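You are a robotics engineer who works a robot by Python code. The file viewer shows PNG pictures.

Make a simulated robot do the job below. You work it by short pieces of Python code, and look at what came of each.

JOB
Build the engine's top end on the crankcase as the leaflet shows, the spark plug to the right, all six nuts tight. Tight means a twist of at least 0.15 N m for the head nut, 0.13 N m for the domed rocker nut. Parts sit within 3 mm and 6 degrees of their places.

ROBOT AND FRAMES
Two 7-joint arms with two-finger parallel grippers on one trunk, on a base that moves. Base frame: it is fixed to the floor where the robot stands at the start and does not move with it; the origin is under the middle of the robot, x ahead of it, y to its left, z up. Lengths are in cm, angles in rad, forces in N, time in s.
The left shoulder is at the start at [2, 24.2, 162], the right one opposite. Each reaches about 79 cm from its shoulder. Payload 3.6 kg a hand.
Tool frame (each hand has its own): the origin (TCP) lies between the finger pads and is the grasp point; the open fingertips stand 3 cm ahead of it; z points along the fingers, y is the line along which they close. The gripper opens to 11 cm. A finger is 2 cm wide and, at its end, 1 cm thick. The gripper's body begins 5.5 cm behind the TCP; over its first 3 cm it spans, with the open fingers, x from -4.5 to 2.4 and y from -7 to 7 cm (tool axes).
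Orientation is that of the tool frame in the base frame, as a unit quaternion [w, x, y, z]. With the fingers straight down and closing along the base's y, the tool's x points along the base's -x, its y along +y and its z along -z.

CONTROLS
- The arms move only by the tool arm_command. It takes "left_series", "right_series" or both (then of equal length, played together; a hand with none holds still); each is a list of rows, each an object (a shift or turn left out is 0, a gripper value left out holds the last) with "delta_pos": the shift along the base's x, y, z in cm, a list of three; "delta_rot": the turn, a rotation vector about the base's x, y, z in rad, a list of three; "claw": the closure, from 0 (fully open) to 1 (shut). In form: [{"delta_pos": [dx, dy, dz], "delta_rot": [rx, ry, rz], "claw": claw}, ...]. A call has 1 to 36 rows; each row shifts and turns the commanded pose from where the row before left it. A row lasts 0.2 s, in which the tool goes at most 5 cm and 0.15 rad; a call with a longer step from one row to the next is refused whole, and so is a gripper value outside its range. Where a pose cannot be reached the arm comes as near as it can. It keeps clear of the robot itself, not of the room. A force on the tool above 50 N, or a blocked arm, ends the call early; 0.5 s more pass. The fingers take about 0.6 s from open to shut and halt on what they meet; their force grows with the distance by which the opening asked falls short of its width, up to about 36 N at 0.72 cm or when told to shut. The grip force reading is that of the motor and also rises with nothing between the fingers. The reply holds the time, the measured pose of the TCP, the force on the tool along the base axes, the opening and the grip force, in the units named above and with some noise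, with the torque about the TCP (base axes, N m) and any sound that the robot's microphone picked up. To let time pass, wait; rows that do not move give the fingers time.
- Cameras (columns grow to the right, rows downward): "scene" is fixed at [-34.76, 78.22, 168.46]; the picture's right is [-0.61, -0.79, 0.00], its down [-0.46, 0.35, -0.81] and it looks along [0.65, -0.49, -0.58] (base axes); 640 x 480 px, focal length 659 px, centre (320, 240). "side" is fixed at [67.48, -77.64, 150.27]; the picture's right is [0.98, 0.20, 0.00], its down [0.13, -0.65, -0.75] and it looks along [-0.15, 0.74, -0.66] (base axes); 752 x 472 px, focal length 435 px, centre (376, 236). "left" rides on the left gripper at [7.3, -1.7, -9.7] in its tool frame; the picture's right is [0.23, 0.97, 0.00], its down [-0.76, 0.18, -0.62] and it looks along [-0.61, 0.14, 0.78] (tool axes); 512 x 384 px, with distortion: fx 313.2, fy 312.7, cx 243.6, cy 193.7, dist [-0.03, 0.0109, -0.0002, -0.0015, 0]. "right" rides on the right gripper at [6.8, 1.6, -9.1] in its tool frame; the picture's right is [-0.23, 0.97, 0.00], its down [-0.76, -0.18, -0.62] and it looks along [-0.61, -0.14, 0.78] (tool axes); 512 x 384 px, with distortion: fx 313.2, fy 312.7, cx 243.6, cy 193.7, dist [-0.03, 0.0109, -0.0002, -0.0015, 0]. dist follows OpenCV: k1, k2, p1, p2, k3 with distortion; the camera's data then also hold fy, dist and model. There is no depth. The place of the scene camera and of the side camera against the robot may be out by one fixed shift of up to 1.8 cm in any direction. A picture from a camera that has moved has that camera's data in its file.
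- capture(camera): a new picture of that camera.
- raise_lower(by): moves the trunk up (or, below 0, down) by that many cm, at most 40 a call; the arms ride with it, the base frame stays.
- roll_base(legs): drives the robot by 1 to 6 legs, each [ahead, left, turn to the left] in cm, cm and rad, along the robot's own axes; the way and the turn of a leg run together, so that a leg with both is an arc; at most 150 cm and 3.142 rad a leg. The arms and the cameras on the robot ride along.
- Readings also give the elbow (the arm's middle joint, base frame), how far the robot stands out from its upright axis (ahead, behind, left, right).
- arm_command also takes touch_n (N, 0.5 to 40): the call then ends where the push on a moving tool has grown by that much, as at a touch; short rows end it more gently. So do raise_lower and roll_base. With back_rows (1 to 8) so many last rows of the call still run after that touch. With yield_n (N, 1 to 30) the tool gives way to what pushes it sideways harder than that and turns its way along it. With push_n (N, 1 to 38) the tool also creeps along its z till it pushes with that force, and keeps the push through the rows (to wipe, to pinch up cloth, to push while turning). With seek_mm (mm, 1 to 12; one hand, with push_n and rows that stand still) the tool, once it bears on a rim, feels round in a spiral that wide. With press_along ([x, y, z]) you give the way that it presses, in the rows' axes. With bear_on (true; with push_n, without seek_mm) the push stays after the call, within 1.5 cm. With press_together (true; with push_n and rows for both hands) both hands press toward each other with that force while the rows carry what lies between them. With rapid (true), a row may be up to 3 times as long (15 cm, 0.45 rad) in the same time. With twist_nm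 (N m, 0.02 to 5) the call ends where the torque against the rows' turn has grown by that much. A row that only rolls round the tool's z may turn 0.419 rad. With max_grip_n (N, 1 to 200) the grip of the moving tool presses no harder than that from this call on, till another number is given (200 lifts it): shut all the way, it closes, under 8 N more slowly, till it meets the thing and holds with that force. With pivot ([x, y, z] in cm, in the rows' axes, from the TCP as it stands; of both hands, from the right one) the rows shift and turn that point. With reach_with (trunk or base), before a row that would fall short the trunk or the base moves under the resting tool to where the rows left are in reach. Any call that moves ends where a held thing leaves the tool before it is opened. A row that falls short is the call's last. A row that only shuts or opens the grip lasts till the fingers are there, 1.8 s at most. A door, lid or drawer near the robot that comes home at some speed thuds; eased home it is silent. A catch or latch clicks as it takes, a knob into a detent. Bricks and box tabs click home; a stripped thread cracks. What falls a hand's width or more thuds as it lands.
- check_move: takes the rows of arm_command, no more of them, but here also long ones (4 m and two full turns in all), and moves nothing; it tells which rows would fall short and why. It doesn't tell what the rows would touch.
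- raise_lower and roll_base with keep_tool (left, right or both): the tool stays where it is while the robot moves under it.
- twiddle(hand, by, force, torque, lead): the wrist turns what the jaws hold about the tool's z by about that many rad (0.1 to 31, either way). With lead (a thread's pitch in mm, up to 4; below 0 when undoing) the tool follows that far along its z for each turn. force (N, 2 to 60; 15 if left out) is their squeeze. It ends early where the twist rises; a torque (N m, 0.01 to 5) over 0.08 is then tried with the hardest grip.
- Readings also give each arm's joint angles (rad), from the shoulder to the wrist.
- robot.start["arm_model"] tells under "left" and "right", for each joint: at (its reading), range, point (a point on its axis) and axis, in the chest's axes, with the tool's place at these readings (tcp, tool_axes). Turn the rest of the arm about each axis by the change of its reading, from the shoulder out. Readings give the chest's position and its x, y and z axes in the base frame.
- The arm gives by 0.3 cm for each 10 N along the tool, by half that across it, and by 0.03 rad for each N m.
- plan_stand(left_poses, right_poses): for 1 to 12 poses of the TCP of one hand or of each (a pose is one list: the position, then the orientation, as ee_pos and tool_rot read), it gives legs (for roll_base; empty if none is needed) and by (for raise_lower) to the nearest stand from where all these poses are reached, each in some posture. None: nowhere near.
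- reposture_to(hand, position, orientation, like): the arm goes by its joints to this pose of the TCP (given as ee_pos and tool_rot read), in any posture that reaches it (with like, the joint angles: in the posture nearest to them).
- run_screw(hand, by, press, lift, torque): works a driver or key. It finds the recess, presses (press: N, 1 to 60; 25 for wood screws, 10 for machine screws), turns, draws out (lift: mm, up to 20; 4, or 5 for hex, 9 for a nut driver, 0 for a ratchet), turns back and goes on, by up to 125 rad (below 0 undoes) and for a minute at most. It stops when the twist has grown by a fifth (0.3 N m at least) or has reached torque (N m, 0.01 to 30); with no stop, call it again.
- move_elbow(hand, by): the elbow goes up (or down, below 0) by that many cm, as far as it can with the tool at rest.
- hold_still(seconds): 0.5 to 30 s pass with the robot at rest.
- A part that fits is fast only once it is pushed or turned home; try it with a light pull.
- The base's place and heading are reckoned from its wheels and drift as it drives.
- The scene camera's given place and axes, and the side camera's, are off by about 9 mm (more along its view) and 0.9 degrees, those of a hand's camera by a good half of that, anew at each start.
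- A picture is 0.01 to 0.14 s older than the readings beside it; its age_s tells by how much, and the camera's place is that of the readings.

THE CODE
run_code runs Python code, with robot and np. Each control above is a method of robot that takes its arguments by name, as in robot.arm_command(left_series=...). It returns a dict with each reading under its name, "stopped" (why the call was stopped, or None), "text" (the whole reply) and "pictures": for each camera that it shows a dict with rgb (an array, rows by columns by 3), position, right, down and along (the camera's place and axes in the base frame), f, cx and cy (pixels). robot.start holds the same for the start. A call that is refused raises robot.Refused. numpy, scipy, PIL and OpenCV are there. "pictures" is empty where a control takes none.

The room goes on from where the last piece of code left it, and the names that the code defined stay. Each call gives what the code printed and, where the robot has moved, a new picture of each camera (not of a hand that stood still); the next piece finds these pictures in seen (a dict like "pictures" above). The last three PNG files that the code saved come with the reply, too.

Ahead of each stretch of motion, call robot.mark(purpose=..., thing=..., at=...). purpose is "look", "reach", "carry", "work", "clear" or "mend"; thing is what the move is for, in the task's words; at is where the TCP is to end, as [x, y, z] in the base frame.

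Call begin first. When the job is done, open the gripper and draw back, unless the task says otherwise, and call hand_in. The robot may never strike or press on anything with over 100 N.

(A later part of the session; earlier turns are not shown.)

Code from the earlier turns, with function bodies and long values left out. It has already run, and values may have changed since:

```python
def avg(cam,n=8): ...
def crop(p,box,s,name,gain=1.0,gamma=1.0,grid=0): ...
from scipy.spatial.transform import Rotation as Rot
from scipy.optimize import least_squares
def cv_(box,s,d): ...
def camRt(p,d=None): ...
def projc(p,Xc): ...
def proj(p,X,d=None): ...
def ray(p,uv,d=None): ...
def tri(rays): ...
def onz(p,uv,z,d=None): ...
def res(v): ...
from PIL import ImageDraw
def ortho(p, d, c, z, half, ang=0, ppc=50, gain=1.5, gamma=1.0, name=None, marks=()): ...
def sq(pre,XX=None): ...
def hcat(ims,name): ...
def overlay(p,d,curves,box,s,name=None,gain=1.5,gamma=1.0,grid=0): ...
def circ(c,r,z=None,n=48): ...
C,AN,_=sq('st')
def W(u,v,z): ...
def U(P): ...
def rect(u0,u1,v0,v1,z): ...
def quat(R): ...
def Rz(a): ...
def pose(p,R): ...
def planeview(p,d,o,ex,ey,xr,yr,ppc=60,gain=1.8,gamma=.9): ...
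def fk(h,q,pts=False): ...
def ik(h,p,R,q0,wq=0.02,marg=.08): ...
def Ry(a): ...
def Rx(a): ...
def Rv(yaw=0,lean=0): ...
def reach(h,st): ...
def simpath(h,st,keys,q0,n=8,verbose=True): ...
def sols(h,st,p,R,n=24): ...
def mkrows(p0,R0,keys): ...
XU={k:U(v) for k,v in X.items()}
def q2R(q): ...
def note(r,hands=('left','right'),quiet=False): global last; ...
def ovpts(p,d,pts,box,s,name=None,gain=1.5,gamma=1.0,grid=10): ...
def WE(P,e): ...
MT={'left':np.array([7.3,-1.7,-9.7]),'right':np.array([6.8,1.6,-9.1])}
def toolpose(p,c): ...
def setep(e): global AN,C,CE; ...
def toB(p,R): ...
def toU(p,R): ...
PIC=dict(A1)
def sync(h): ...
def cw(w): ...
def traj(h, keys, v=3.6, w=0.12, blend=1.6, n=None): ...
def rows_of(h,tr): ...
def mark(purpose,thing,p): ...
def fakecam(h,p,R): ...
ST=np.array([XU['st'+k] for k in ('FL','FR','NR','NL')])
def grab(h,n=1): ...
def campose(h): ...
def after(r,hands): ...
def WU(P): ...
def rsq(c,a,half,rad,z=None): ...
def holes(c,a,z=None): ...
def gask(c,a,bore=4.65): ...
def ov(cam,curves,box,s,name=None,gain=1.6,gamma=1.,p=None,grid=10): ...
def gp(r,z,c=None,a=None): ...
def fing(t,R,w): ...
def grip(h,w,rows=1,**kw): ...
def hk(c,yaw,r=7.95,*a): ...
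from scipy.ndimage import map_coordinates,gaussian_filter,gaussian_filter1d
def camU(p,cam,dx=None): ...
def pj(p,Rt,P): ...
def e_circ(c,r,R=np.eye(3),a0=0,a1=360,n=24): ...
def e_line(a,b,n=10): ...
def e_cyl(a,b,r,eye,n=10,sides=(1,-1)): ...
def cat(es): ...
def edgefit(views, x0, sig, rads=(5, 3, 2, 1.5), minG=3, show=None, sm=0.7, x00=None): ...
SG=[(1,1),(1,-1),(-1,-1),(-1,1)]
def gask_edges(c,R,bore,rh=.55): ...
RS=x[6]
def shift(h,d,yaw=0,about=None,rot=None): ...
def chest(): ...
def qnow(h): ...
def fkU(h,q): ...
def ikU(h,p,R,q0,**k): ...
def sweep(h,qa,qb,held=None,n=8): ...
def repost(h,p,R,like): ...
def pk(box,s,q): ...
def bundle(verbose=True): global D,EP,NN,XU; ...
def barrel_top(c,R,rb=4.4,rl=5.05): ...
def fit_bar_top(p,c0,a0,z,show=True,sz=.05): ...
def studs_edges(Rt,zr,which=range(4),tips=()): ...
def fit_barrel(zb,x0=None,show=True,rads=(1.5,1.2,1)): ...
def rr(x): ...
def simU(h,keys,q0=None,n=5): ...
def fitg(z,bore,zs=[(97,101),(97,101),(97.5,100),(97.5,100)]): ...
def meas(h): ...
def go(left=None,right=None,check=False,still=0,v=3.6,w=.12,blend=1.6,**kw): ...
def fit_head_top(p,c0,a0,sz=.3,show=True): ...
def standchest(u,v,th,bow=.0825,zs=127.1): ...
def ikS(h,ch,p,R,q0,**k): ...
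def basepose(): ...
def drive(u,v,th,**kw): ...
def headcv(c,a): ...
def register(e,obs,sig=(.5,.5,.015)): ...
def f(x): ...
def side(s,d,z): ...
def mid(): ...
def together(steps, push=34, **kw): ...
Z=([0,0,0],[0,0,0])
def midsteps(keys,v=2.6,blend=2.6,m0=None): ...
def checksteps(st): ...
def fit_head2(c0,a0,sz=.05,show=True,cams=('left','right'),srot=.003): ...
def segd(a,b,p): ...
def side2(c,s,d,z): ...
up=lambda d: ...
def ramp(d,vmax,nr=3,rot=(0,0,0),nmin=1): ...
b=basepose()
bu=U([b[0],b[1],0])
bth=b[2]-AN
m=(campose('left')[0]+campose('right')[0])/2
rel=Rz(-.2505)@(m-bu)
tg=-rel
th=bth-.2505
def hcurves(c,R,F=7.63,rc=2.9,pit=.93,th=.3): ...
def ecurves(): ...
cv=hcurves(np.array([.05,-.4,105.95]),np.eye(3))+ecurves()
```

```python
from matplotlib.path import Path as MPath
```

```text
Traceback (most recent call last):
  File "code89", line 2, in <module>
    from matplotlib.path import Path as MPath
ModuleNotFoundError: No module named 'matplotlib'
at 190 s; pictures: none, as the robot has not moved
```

```python
import cv2
def inpoly(uv,poly): 
    c=np.array(poly,np.float32); return np.array([cv2.pointPolygonTest(c,(float(a),float(b)),False)>=0 for a,b in uv])
def e_rsq(c,half,rad,R=np.eye(3),step=.5):
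    es=[]
    for k in range(4):
        Q=Rz(k*np.pi/2); n=max(2,int(2*(half-rad)/step)) if False else 20
        P,T=e_line([half,-(half-rad),0],[half,half-rad,0],n); es.append((P@Q.T,T@Q.T))
        P,T=e_circ([half-rad,half-rad,0],rad,a0=8,a1=82,n=8); es.append((P@Q.T,T@Q.T))
    P,T=cat(es); return P@R.T+c,T@R.T
class Par:
    def __init__(s): s.n={}; s.x=[]; s.s=[]
    def add(s,k,v,sg): v=np.atleast_1d(v).astype(float); s.n[k]=(len(s.x),len(v)); s.x+=list(v); s.s+=list(np.broadcast_to(sg,v.shape))
    def get(s,x): return {k:(x[i] if n==1 else x[i:i+n]) for k,(i,n) in s.n.items()}
FING={'left':[[(60,225),(110,130),(132,128),(146,101),(175,105),(172,140),(136,235)],[(292,165),(308,134),(332,138),(345,172),(360,178),(400,290),(312,270)],[(0,203),(512,278),(512,384),(0,384)]],
      'right':[[(100,275),(135,186),(148,184),(160,147),(184,147),(196,180),(176,275)],[(302,122),(328,119),(340,148),(355,149),(395,228),(335,248),(303,150)],[(0,288),(512,212),(512,384),(0,384)]]}
def outside(uv,polys):
    m=np.ones(len(uv),bool)
    for q in polys: m&=~inpoly(uv,q)
    return m
PORT=[(189,178),(193,138),(210,127),(250,131),(285,158),(280,190),(268,205),(250,214),(212,208),(192,192)]
PLUG=[(220,122),(236,120),(250,135),(263,168),(275,182),(267,206),(238,208),(226,188),(232,174),(218,148)]
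def headparts(g):
    R=Rot.from_rotvec([g['hr'][0],g['hr'][1],0]).as_matrix()@Rz(g['hr'][2]); c=g['hc']; return c,R
def feats(cam,g,Rt,lev):
    c,R=headparts(g); F=g['F']; out={}
    out['bot']=e_rsq(c+R@[0,0,g['z0']],F,g['rc'],R)
    if lev>0:
        out['fins']=cat([e_rsq(c+R@[0,0,g['z0']+k*g['pit']+t*g['th']],F,g['rc'],R) for k in range(6) for t in (0,1) if (k,t)!=(0,0)])
    out['holes']=cat([e_circ(c+R@[4.6*a,4.6*b,6.2],.55+(g['rh'] if cam=='scene' else 0),R,n=12) for a,b in SG])
    out['top']=e_rsq(c+R@[0,0,6.2],g['Tp'],g['Tr'],R)
    out['port']=e_circ(c+R@[0,g['port'][0],g['port'][1]],g['port'][2],R@Rx(np.pi/2),n=30)
    gc=np.array([g['go'][0],g['go'][1],g['zg']]); Rg=Rz(g['go'][2])
    out['gask']=e_rsq(gc,g['G'],g['gr'],Rg); out['bore']=e_circ(gc,g['rb'],n=40)
    out['barrel']=e_rsq(np.array([g['bo'][0],g['bo'][1],g['zg']-.15]),g['B'],g['br'],Rz(g['bo'][2]))
    out['studs']=cat([e for a,b in SG for e in e_cyl([4.6*a,4.6*b,97.0],[4.6*a,4.6*b,103.],g['rs'+cam],Rt[1],n=14)])
    out['bolts']=cat([e_circ(XU[k],g['rbolt'],n=12) for k in ('bFL','bFR','bNL','bNR')])
    return out
def below(uv,a,b,m=0):   # pixels under the line a-b
    a,b=np.array(a,float),np.array(b,float); return uv[:,1]>a[1]+(uv[:,0]-a[0])*(b[1]-a[1])/(b[0]-a[0])+m
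def select(cam,p,g,Rt,fs):
    c,R=headparts(g); sel={}
    hull=cv2.convexHull(pj(p,Rt,np.r_[fs['bot'][0],fs['bot'][0]+R@[0,0,5]]).astype(np.float32))[:,0]
    cen=hull.mean(0); hull=cen+(hull-cen)*(1+2.5/np.linalg.norm(hull-cen,axis=1))[:,None]
    for k,(P,T) in fs.items():
        uv=pj(p,Rt,P); L=(P-c)@R; m=np.zeros(len(P),bool); nrm=np.cross(T,[0,0,1]); face=np.sum(nrm*(Rt[1]-P),1)/np.linalg.norm((Rt[1]-P)[:,:2],axis=1)
        if cam in MT:
            s=1 if cam=='left' else -1; free=outside(uv,FING[cam]+[PORT if s>0 else PLUG])
            if k in('bot','fins'): m=free&(face>.25)
            elif k=='port' and s>0: m[:]=True
            elif k in('gask','barrel','bore','bolts'): m=free&outside(uv,[hull])&((P[:,1]*s>1)|(k=='bolts')&(P[:,0]<0))
            elif k=='studs': m=free&outside(uv,[hull])&(P[:,1]*s>0)
            if k=='barrel': m&=(face<.15)|False
        else:
            vis=outside(uv,[hull]); st_=[cv2.convexHull(pj(p,Rt,np.r_[circ([4.6*a,4.6*b,96.5],.85),circ([4.6*a,4.6*b,104.2],.85)]).astype(np.float32))[:,0] for a,b in SG]
            if k in('gask','bore'): m=vis&outside(uv,st_)
            if k=='studs': m=vis&((P[:,0]<0)|(P[:,1]>0) if cam=='scene' else (P[:,1]<0))&(P[:,2]<101.5)
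            if cam=='scene':
                if k=='holes': m=~((L[:,0]>0)&(L[:,1]>0))
                if k=='bot': m=(face>.1)&(L[:,1]<6.5)&outside(uv,st_)
                if k=='top': m=(L[:,0]<-5.5)|((L[:,1]<-5.5)&(L[:,0]>3.5))
            else:
                if k=='bot': m=(face>-.1)&outside(uv,st_)&(abs(abs(L[:,0])-3.6)>1.3)
                if k=='top': m=(L[:,0]<-5.)&(L[:,1]<3)|((L[:,1]<-6.2)&(abs(L[:,0])<2.3))
        sel[k]=m
    return sel
def jointfit(par,x,lev,rads,cams=('scene','side','left','right'),show=None,pics=None):
    pics=pics or PIC; views=[]
    for cam in cams:
        p=pics[cam]
        def RT(g,cam=cam,p=p):
            R,t=camU(p,cam); d=g['d'+cam]
            if cam in MT: Q=Rz(g['base'][2]); R=Q@R; t=Q@t+[g['base'][0],g['base'][1],0]; return Rot.from_rotvec(d[3:]).as_matrix()@R,t+d[:3]
            Q=Rot.from_rotvec(d[3:]).as_matrix(); c0=np.array([0,0,98.]); return Q@R,c0+Q@(t-c0)+d[:3]
        g=par.get(x); Rt=RT(g); sel=select(cam,p,g,Rt,feats(cam,g,Rt,lev))
        def f(x,cam=cam,sel=sel,RT=RT):
            g=par.get(x); Rt=RT(g); fs=feats(cam,g,Rt,lev); return (Rt,)+cat([(fs[k][0][m],fs[k][1][m]) for k,m in sel.items()])
        views.append((p,f))
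    return edgefit(views,x,par.s,rads=rads,minG=2,x00=par.x,show=show)
par=Par()
par.add('hc',[0,-.2,105.75],[.5,.5,.4]); par.add('hr',[0,0,0],[.01,.005,.015]); par.add('base',[0,.2,0],[.4,.4,.01])
par.add('F',7.63,.05); par.add('rc',2.9,.3); par.add('z0',0.05,.15); par.add('pit',.95,.05); par.add('th',.3,.08); par.add('rh',0,.05); par.add('Tp',6.6,.05); par.add('Tr',2.2,.3)
par.add('port',[9.4,2.7,1.7],[.4,.4,.2]); par.add('go',[0,0,0],[.04,.04,.006]); par.add('bo',[0,0,0],[.04,.04,.006]); par.add('zg',96.45,.15); par.add('G',6.2,.1); par.add('gr',1.5,.3); par.add('rb',4.4,.15); par.add('B',7.3,.1); par.add('br',2.6,.3); par.add('rbolt',.68,.08)
for c in ('scene','side','left','right'):
    par.add('rs'+c,.48,.05); par.add('d'+c,np.zeros(6),[.12]*3+[.003]*3 if c in MT else [.2]*3+[.004]*3)
SH=[((250,80,380,250),4.5),((380,75,480,205),5.8)]
x,sd=jointfit(par,np.array(par.x),0,(6,4,2.5)); x,sd=jointfit(par,x,0,(2.5,1.5),show=None)
print({k:np.round(v,3) for k,v in par.get(x).items()})
```

```text
fit: n 684 med|r| 0.27 px
fit: n 674 med|r| 0.21 px
{'hc': array([  0.083,  -0.277, 105.415]), 'hr': array([-0.004,  0.027,  0.01 ]), 'base': array([-0.041,  0.127, -0.001]), 'F': np.float64(7.532), 'rc': np.float64(3.174), 'z0': np.float64(0.199), 'pit': np.float64(0.95), 'th': np.float64(0.3), 'rh': np.float64(-0.027), 'Tp': np.float64(6.562), 'Tr': np.float64(1.649), 'port': array([8.926, 2.04 , 1.954]), 'go': array([-0.013, -0.189,  0.002]), 'bo': array([-0.118, -0.009, -0.003]), 'zg': np.float64(96.446), 'G': np.float64(6.242), 'gr': np.float64(1.422), 'rb': np.float64(4.573), 'B': np.float64(7.384), 'br': np.float64(2.919), 'rbolt': np.float64(0.642), 'rsscene': np.float64(0.004), 'dscene': array([ 0.109, -0.713, -0.612, -0.008,  0.032,  0.003]), 'rsside': np.float64(1.288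), 'dside': array([ 0.083,  0.881, -0.908, -0.029, -0.001,  0.007]), 'rsleft': np.float64(0.482), 'dleft': array([ 0.104,  0.025, -0.165, -0.002,  0.003,  0.001]), 'rsright': np.float64(0.497), 'dright': array([-0.113, -0.032, -0.12 ,  0.005, -0.   ,  0.001])}
at 190 s; pictures: none, as the robot has not moved
```

```python
def edgefit2(views,x0,sig,steps,x00,minG=2,sm=.6):
    x=np.array(x0,float); xp=np.array(x00,float); sig=np.array(sig,float)
    ims=[gaussian_filter(p['rgb'].astype(float),(sm,sm,0)) for p,f in views]
    for rads in steps:
        ob=[]
        for (p,f),im,rad in zip(views,ims,rads):
            Rt,P,T=f(x); u=pj(p,Rt,P); tt=pj(p,Rt,P+.01*T)-u; tt/=np.linalg.norm(tt,axis=1)[:,None]; nn=np.c_[-tt[:,1],tt[:,0]]
            s=np.arange(-rad-.5,rad+.51,.25); q=u[:,None]+s[None,:,None]*nn[:,None]
            pr=np.stack([map_coordinates(im[...,k],[q[...,1],q[...,0]],order=3,mode='nearest') for k in range(3)],-1)
            g=np.linalg.norm(np.gradient(pr,.25,axis=1),axis=2); j=np.argmax(g[:,1:-1],1)+1; i=np.arange(len(j))
            a,b,c=g[i,j-1],g[i,j],g[i,j+1]; ok=(b>=a)&(b>=c)&(b>minG)&(u[:,0]>2)&(u[:,1]>2)&(u[:,0]<im.shape[1]-3)&(u[:,1]<im.shape[0]-3)
            off=s[j]+.25*np.clip(.5*(a-c)/np.minimum(a-2*b+c,-1e-9),-1,1); ob.append((u+off[:,None]*nn,nn,ok))
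        def res(x):
            r=[]
            for (p,f),(m,nn,ok) in zip(views,ob):
                Rt,P,T=f(x); r.append(np.sum((pj(p,Rt,P)-m)*nn,1)[ok])
            r=np.concatenate(r)/.4; r=np.sign(r)*np.sqrt(np.log1p(r*r))*.6
            return np.r_[r,(x-xp)/sig]
        s_=least_squares(res,x,x_scale=sig,max_nfev=12); x=s_.x
    sd=np.sqrt(np.diag(np.linalg.inv(s_.jac.T@s_.jac)))
    for (p,f),(m,nn,ok) in zip(views,ob):
        Rt,P,T=f(x); r=np.sum((pj(p,Rt,P)-m)*nn,1)[ok]; print(' n %d/%d med %.2f'%(ok.sum(),len(ok),np.median(abs(r))),end=';')
    print(); return x,sd,ob
BOX={'scene':((250,80,380,250),5.2,1.7),'side':((380,75,480,205),6.8,1.7),'left':((40,0,380,260),3.2,2.6),'right':((130,0,440,260),3.4,2.)}
def jointfit(par,x,lev,steps,cams=('scene','side','left','right'),show=False,pics=None):
    pics=pics or PIC; views=[]
    for cam in cams:
        p=pics[cam]
        def RT(g,cam=cam,p=p):
            R,t=camU(p,cam); d=g['d'+cam]
            if cam in MT: Q=Rz(g['base'][2]); R=Q@R; t=Q@t+[g['base'][0],g['base'][1],0]; return Rot.from_rotvec(d[3:]).as_matrix()@R,t+d[:3]
            Q=Rot.from_rotvec(d[3:]).as_matrix(); c0=np.array([0,0,98.]); return Q@R,c0+Q@(t-c0)+d[:3]
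        g=par.get(x); Rt=RT(g); sel=select(cam,p,g,Rt,feats(cam,g,Rt,lev))
        def f(x,cam=cam,sel=sel,RT=RT):
            g=par.get(x); Rt=RT(g); fs=feats(cam,g,Rt,lev if cam in MT else 0); return (Rt,)+cat([(fs[k][0][m],fs[k][1][m]) for k,m in sel.items() if k in fs])
        views.append((p,f))
    x,sd,ob=edgefit2(views,x,par.s,[[a if c not in MT else b for c in cams] for a,b in steps],par.x)
    if show:
        out={}
        for cam,(p,f),(m,nn,ok) in zip(cams,views,ob):
            box,sc,gn=BOX[cam]; im=crop(p,box,sc,None,gn,.9,10); dr=ImageDraw.Draw(im); Rt,P,T=f(x)
            for a,k in zip((pj(p,Rt,P)+.5-box[:2])*sc,ok): dr.ellipse([a[0]-1.5,a[1]-1.5,a[0]+1.5,a[1]+1.5],fill=(255,0,255) if k else (0,0,255))
            out[cam]=im
        if 'scene' in out: hcat([out['scene'],out['side']],'a.png')
        if 'left' in out: out['left'].save('b.png'); out['right'].save('c.png')
    return x,sd
def setp(par,x,**k):
    for n,v in k.items(): i,m=par.n[n]; x[i:i+m]=v
    return x
def showp(par,x,keys=None): print({k:np.round(v,3).tolist() for k,v in par.get(x).items() if not keys or k in keys})
par.x=list(setp(par,np.array(par.x),port=[8.95,2.1,1.95],rb=4.55,G=6.24,B=7.38,br=2.9,Tr=1.7,rc=3.1,F=7.56,z0=.1))
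x=setp(par,np.array(par.x),hc=[0,-.25,105.65])
x,sd=jointfit(par,x,0,[(1.5,6),(1.2,4),(1,2)]); x,sd=jointfit(par,x,0,[(1,2),(.8,1.2)],show=True); showp(par,x)
```

```text
n 277/278 med 0.11; n 223/232 med 0.18; n 115/146 med 0.16; n 113/127 med 0.14;
 n 276/280 med 0.11; n 224/234 med 0.17; n 113/144 med 0.15; n 117/131 med 0.13;
{'hc': [-0.009, -0.159, 105.613], 'hr': [0.001, 0.009, 0.001], 'base': [0.015, 0.266, -0.001], 'F': 7.582, 'rc': 3.066, 'z0': 0.268, 'pit': 0.95, 'th': 0.3, 'rh': -0.015, 'Tp': 6.574, 'Tr': 1.75, 'port': [8.763, 2.074, 2.116], 'go': [0.019, -0.094, 0.002], 'bo': [-0.063, 0.017, 0.001], 'zg': 96.516, 'G': 6.207, 'gr': 1.415, 'rb': 4.522, 'B': 7.389, 'br': 3.048, 'rbolt': 0.643, 'rsscene': 0.458, 'dscene': [-0.056, 0.066, 0.022, 0.0, -0.003, -0.001], 'rsside': 0.49, 'dside': [-0.052, 0.043, 0.054, -0.001, -0.003, -0.001], 'rsleft': 0.485, 'dleft': [0.052, -0.092, -0.179, -0.002, 0.002, 0.0], 'rsright': 0.488, 'dright': [-0.051, 0.098, -0.041, -0.0, 0.002, 0.001]}
at 190 s; pictures: a.png, b.png, c.png
```

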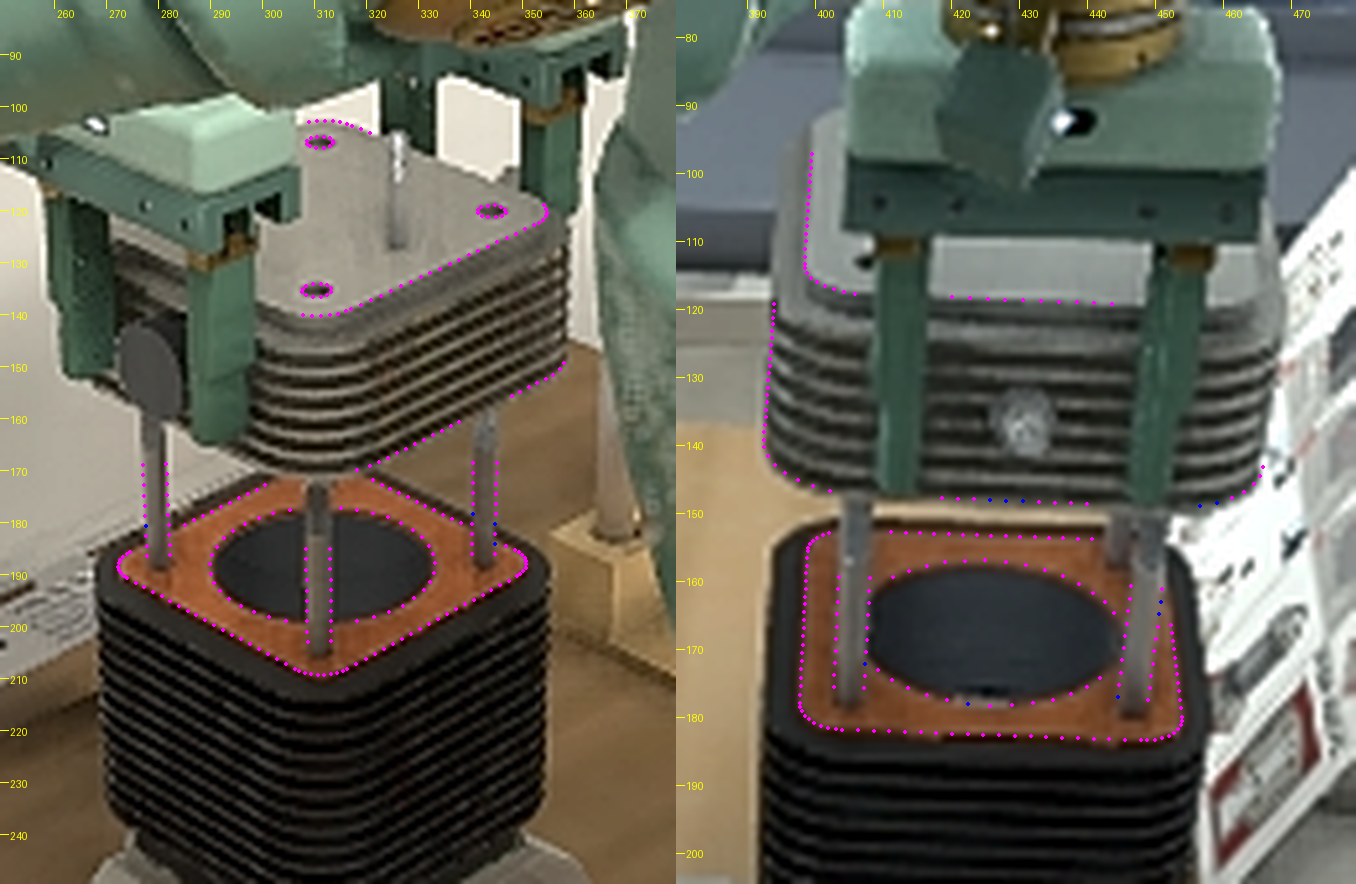

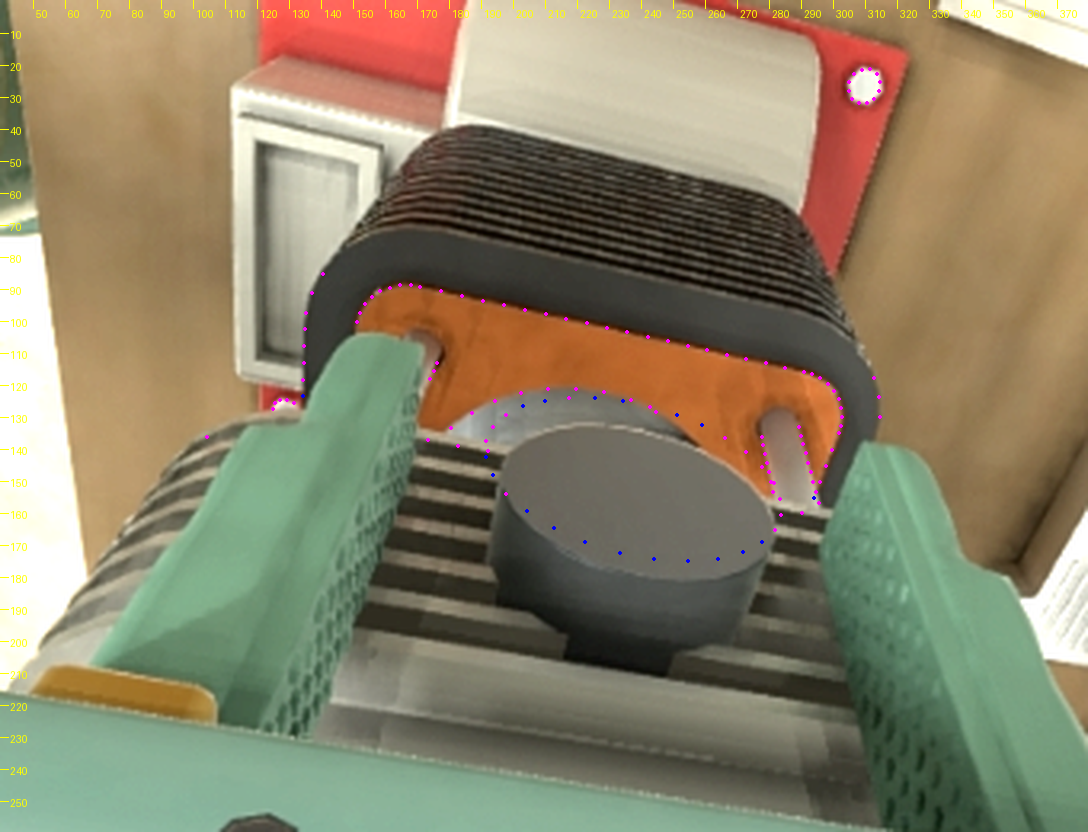

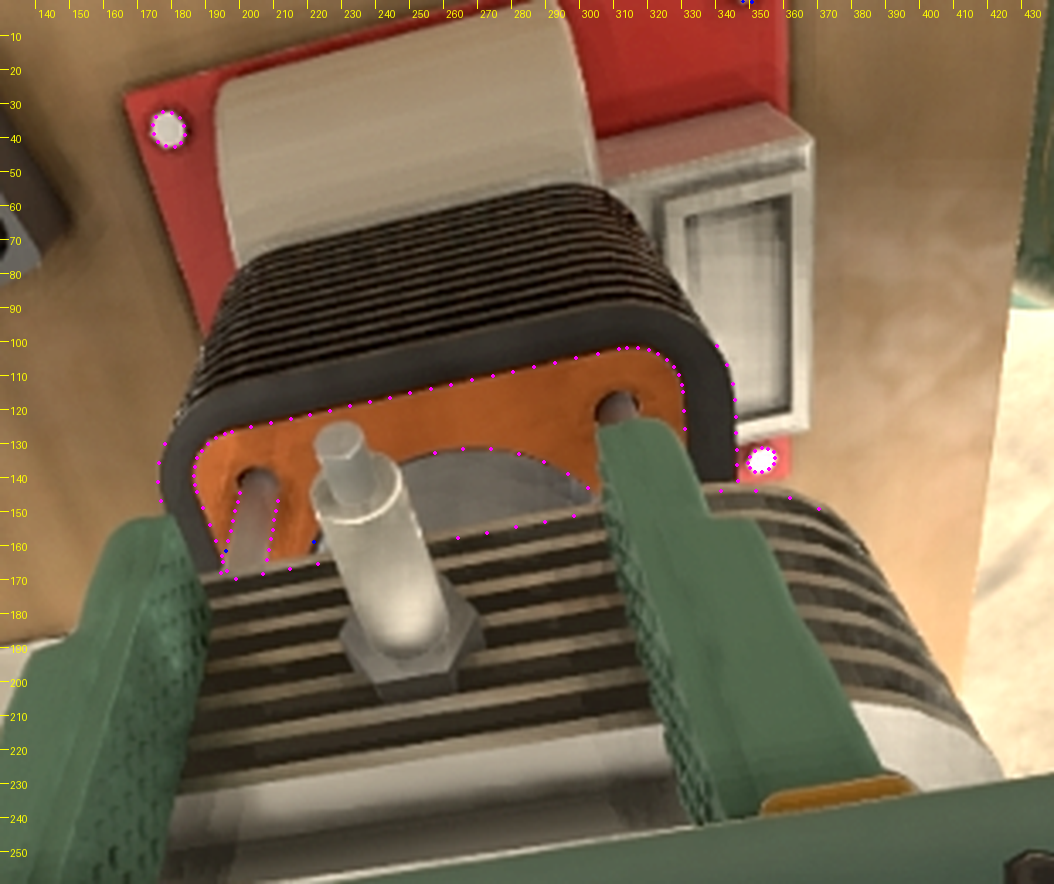

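```python
def camfit(cam,g,p=None):
    p=p or PIC[cam]; R,t=camU(p,cam); d=g['d'+cam]; Q=Rz(g['base'][2]); R=Q@R; t=Q@t+[g['base'][0],g['base'][1],0]; return Rot.from_rotvec(d[3:]).as_matrix()@R,t+d[:3]
g=par.get(x); c,R=headparts(g)
from scipy.signal import find_peaks
for cam,s,us in (('left',1,(-2.9,-2.5,2.4)),('right',-1,(-2.4,-1.6,2.2))):
    im=gaussian_filter(PIC[cam]['rgb'].astype(float).mean(2),.5); Rt=camfit(cam,g)
    for u_ in us:
        z=np.arange(-.6,5.8,.01); uv=pj(PIC[cam],Rt,np.c_[0*z+u_,0*z+s*7.6,z]@R.T+c); pr=map_coordinates(im,[uv[:,1],uv[:,0]],order=3); gr=np.gradient(pr)
        print(cam,u_,'up',np.round(z[find_peaks(gr,height=.25)[0]],2),'down',np.round(z[find_peaks(-gr,height=.25)[0]],2))
pts=np.array([(196,150),(205,137),(226,131.8),(252,136.5),(275,151),(281.5,166),(268,178.5),(245,180.3),(215,172),(200,161)])
Rt=camfit('left',g)
def rs(y):
    P,_=e_circ(c+R@[y[3],y[0],y[1]],y[2],R@Rx(np.pi/2),n=720); uv=pj(PIC['left'],Rt,P); return np.r_[[np.min(np.linalg.norm(uv-q,axis=1)) for q in pts],(y[2]-1.8)/.3]
print(least_squares(rs,[9.0,2.8,1.8,0],diff_step=1e-2,x_scale=.1).x)
```

```text
left -2.9 up [-0.02  0.83  1.67  2.53  2.67  3.36  4.2   5.04  5.56  5.75] down [0.31 1.13 2.01 2.82 3.68 4.52 5.35]
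left -2.5 up [-0.43  0.82  1.68  2.52  3.36  3.54  4.21  5.05  5.59  5.75] down [0.02 0.31 1.15 1.98 2.82 3.66 4.31 4.51 5.34]
left 2.4 up [-0.22  1.71  2.51  3.37  4.21  5.03  5.33] down [0.14 1.48 1.99 2.84 3.67 4.31 4.48 5.17 5.63]
right -2.4 up [0.02 0.85 1.03 1.72 2.57 2.77 3.45 4.28 4.47 5.13 5.43] down [0.32 1.17 1.88 2.03 2.89 3.74 4.38 4.58 5.25 5.56]
right -1.6 up [-0.03  0.84  1.7   2.56  3.41  4.28  4.47  5.14  5.42] down [0.29 0.66 1.16 1.39 2.03 2.68 2.88 3.74 4.07 4.57 4.9 ]
right 2.2 up [-0.05  0.07  0.82  1.68  2.5   3.38  4.25  5.08  5.39] down [0.25 1.13 1.82 1.97 2.84 3.69 4.36 4.54 4.88 5.22 5.3  5.5  5.66]
[ 9.649  4.239  1.647 -0.158]
at 190 s; pictures: none, as the robot has not moved
```

```python
_feats=feats
def feats(cam,g,Rt,lev):
    out=_feats(cam,g,Rt,0); c,R=headparts(g)
    if lev>0: out['fins']=cat([e_rsq(c+R@[0,0,g['z0']+k*g['pit']+t*g['th']],g['F'],g['rc'],R) for k in range(7) for t in (0,1) if (k,t) not in((0,0),(6,1))])
    if lev<2: out.pop('port')
    return out
par.x=list(setp(par,np.array(par.x),z0=0,pit=.85,F=7.6,rc=3.0,th=.3)); par.s[par.n['z0'][0]]=.08
x=setp(par,x,z0=0,pit=.85,F=7.6,rc=3.0,th=.3,hc=[0,-.22,105.61])
x,sd=jointfit(par,x,1,[(1,1.5),(.8,1.2),(.8,1)],show=True); showp(par,x); print(sd[:6])
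g=par.get(x); c,R=headparts(g)
def toplane(cam,uv,v_):
    Rt=camfit(cam,g); f=lambda y:pj(PIC[cam],Rt,np.array([c+R@[y[0],v_,y[1]]]))[0]-uv; return least_squares(f,[0,3]).x
print('plug tip',toplane('right',(229,129),-11.5),toplane('right',(229,129),-12.5),'hex',toplane('right',(249.5,186),-8.2))
```

```text
n 257/278 med 0.09; n 229/234 med 0.14; n 172/187 med 0.13; n 252/269 med 0.11;
{'hc': [0.008, -0.186, 105.588], 'hr': [-0.003, 0.013, -0.002], 'base': [0.01, 0.26, -0.001], 'F': 7.611, 'rc': 3.085, 'z0': 0.042, 'pit': 0.848, 'th': 0.313, 'rh': -0.015, 'Tp': 6.592, 'Tr': 1.757, 'port': [8.95, 2.1, 1.95], 'go': [0.019, -0.096, 0.002], 'bo': [-0.065, 0.016, 0.001], 'zg': 96.519, 'G': 6.206, 'gr': 1.408, 'rb': 4.521, 'B': 7.391, 'br': 3.05, 'rbolt': 0.641, 'rsscene': 0.46, 'dscene': [-0.037, 0.049, 0.012, -0.001, -0.002, -0.001], 'rsside': 0.489, 'dside': [-0.053, 0.014, 0.059, 0.0, -0.002, -0.001], 'rsleft': 0.485, 'dleft': [0.062, -0.094, -0.167, -0.002, 0.002, 0.0], 'rsright': 0.484, 'dright': [-0.061, 0.1, -0.02, -0.0, 0.001, 0.001]}
[0.04  0.026 0.064 0.002 0.002 0.002]
plug tip [0.075 4.126] [-0.301  6.237] hex [-0.029  3.543]
at 190 s; pictures: a.png, b.png, c.png
```

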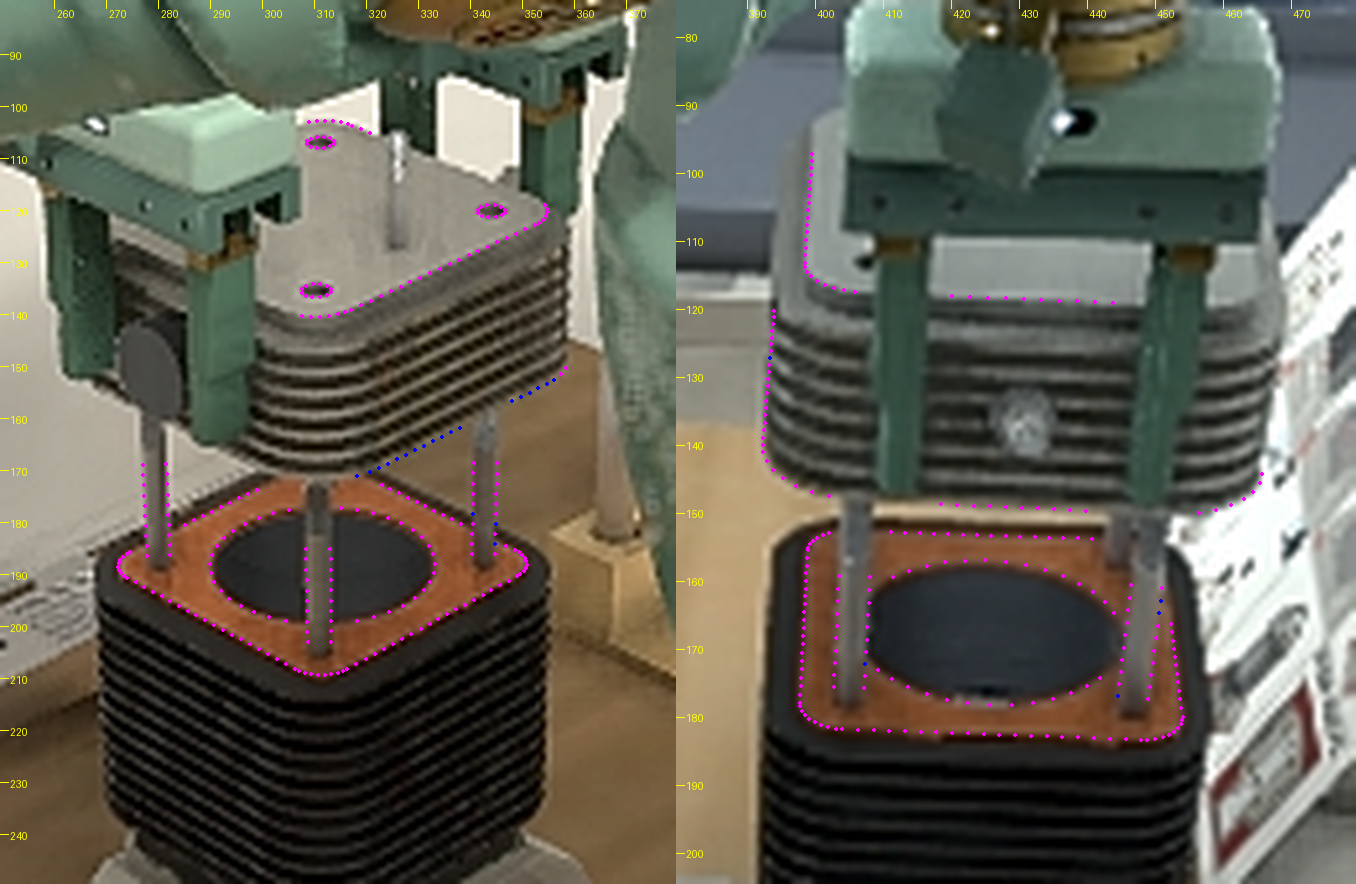

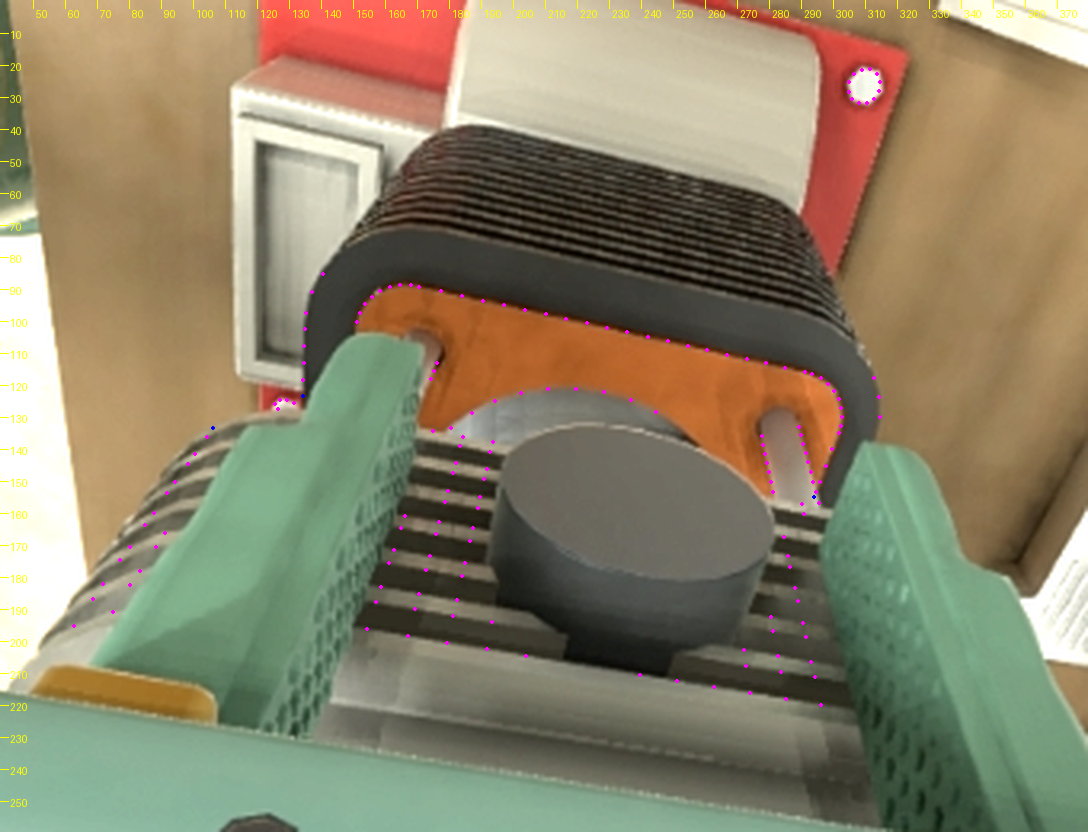

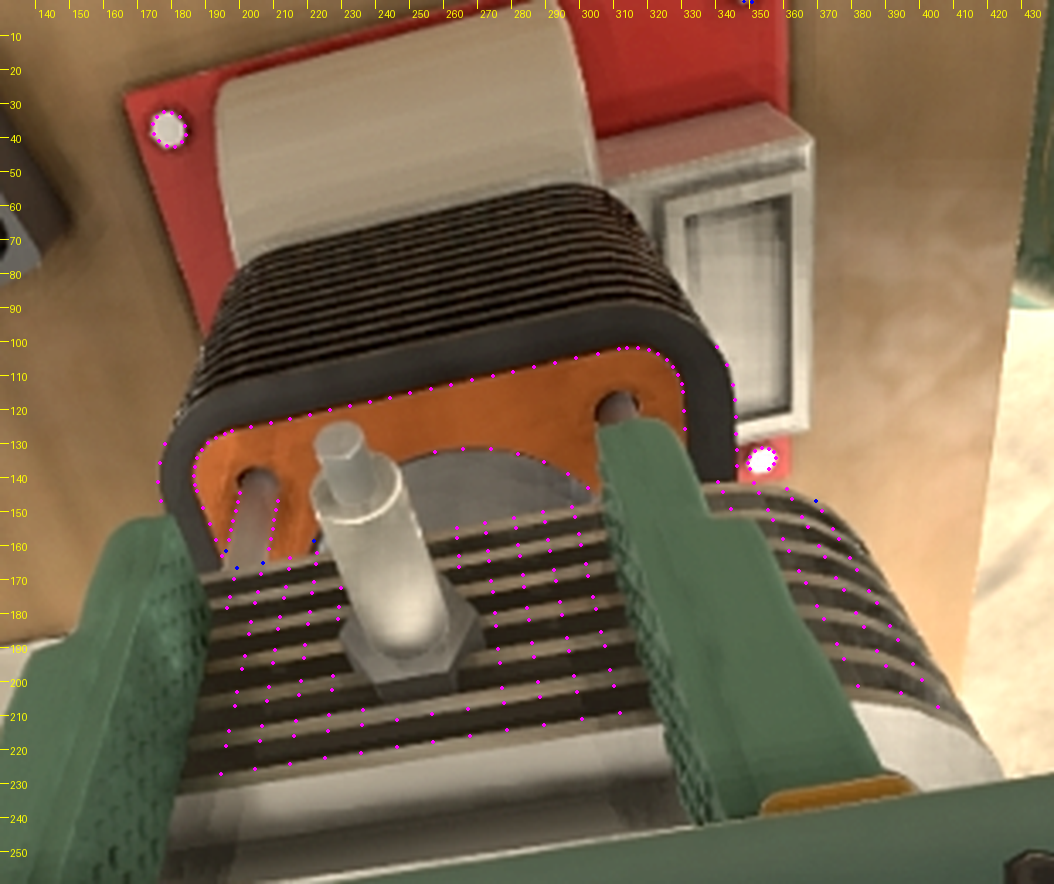

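```python
_select=select
def select(cam,p,g,Rt,fs):
    sel=_select(cam,p,g,Rt,fs); c,R=headparts(g)
    if cam=='side':
        P,T=fs['bot']; L=(P-c)@R; sel['bot']&=(L[:,1]<-6)
    if cam=='scene': sel['bot']&=False
    if 'fins' in sel and cam not in MT: sel.pop('fins')
    return sel
x1,sd=jointfit(par,x,1,[(.8,1.2),(.8,1)]); showp(par,x1,['hc','hr','F','z0','Tp','rc']); print(sd[:6])
s0=list(par.s); par.s[4]=.001
x2,sd=jointfit(par,setp(par,x1.copy(),hr=[0,0,0]),1,[(.8,1.2),(.8,1)]); showp(par,x2,['hc','hr','F','z0','Tp','rc']); print(sd[:6])
par.s=s0
x3,sd=jointfit(par,x1,1,[(.8,1.2),(.8,1)],cams=('left','right')); showp(par,x3,['hc','hr','F','z0','Tp','rc']); print(sd[:6])
x4,sd=jointfit(par,x1,1,[(.8,1.2),(.8,1)],cams=('scene','side')); showp(par,x4,['hc','hr','F','z0','Tp','rc']); print(sd[:6])
```

```text
n 255/258 med 0.09; n 205/210 med 0.14; n 166/184 med 0.13; n 254/271 med 0.10;
{'hc': [0.024, -0.186, 105.58], 'hr': [-0.003, 0.013, -0.002], 'F': 7.606, 'rc': 3.049, 'z0': 0.037, 'Tp': 6.599}
[0.046 0.026 0.064 0.002 0.002 0.002]
 n 254/258 med 0.12; n 206/211 med 0.14; n 170/187 med 0.19; n 255/272 med 0.15;
{'hc': [0.06, -0.184, 105.604], 'hr': [-0.003, 0.002, -0.003], 'F': 7.621, 'rc': 3.054, 'z0': 0.038, 'Tp': 6.58}
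[0.047 0.027 0.068 0.002 0.001 0.003]
 n 167/185 med 0.11; n 255/272 med 0.10;
{'hc': [0.04, -0.18, 105.609], 'hr': [-0.003, 0.012, -0.002], 'F': 7.605, 'rc': 3.013, 'z0': -0.006, 'Tp': 6.6}
[0.127 0.029 0.131 0.002 0.002 0.002]
 n 255/258 med 0.11; n 206/211 med 0.13;
{'hc': [0.022, -0.084, 105.569], 'hr': [0.002, 0.006, 0.001], 'F': 7.589, 'rc': 3.071, 'z0': 0.032, 'Tp': 6.591}
[0.059 0.081 0.109 0.005 0.004 0.006]
at 190 s; pictures: none, as the robot has not moved
```

```python
x=x1
def corr(x,dz):
    g=par.get(x); w_=-np.array(g['hr']); r_=np.array([0,0,-4.55]); d=-np.r_[g['hc'][:2],0]-np.cross(w_,r_); d[2]=dz; return d,w_
d,w_=corr(x,-1.0); print(d,w_)
mark('carry','head: line its holes up with the studs',mid()+d)
r=together(ramp(d,.3,1,w_)+[Z]*3,push=30)
def remeasure(x,dz,show=False,d=None):
    for c in ['scene','side','left','right']: grab(c,10)
    g=par.get(x); x=setp(par,x.copy(),hc=[0,0,g['hc'][2]+dz] if d is None else g['hc']+d,hr=[0,0,0],dleft=np.zeros(6),dright=np.zeros(6))
    x,sd=jointfit(par,x,0,[(1.,3.5),(1,2)]); g=par.get(x)
    return x
for c in ['scene','side','left','right']: grab(c,10)
xa=setp(par,x.copy(),hc=[0,0,104.58],hr=[0,0,0])
xa,sd=jointfit(par,xa,1,[(1.,2),(1,1.5),(.8,1.2),(.8,1)],show=True); showp(par,xa,['hc','hr','F','z0','Tp','base','dleft','dright'])
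```

```text
[-0.083  0.172 -1.   ] [ 0.003 -0.013  0.002]
t 192.0 stopped: None
  left U [ -0.25    8.499 109.19 ] F [-4.2, 30.2, -12.2] M [-0.15, -0.01, -0.06] w 6.15 g 0.1 q [0.965, 0.782, -1.244, 2.03, 1.784, -2.025, 0.557]
  right U [ -0.178  -8.86  109.27 ] F [4.7, -28.6, -12.5] M [0.06, -0.04, 0.2] w 6.04 g 0.4 q [1.189, 0.103, -1.456, 1.44, 1.772, -1.934, 0.072]
  > left joints allow a turn about the tool's z of: [3.665, -2.443]
  > right joints allow a turn about the tool's z of: [2.967, -3.142]
  > stops so far: 1, the hardest at 63 N
   left cam [ -0.189   8.424 109.195] rot [ 0.011 -0.01  -0.005] F_uvz [ -0.341  30.489 -12.2  ]
   right cam [ -0.044  -9.031 109.245] rot [-0.012 -0.015 -0.001] F_uvz [  1.04  -28.965 -12.5  ]
 n 247/248 med 0.10; n 179/193 med 0.14; n 152/165 med 0.10; n 241/263 med 0.09;
{'hc': [-0.081, 0.002, 104.599], 'hr': [-0.004, 0.005, -0.002], 'base': [0.048, 0.339, -0.002], 'F': 7.592, 'z0': -0.018, 'Tp': 6.605, 'dleft': [0.007, -0.042, -0.068, -0.0, 0.002, 0.0], 'dright': [-0.003, 0.055, -0.069, -0.001, 0.002, -0.0]}
at 192 s; pictures: scene, right, left, side, a.png, b.png, c.png
```

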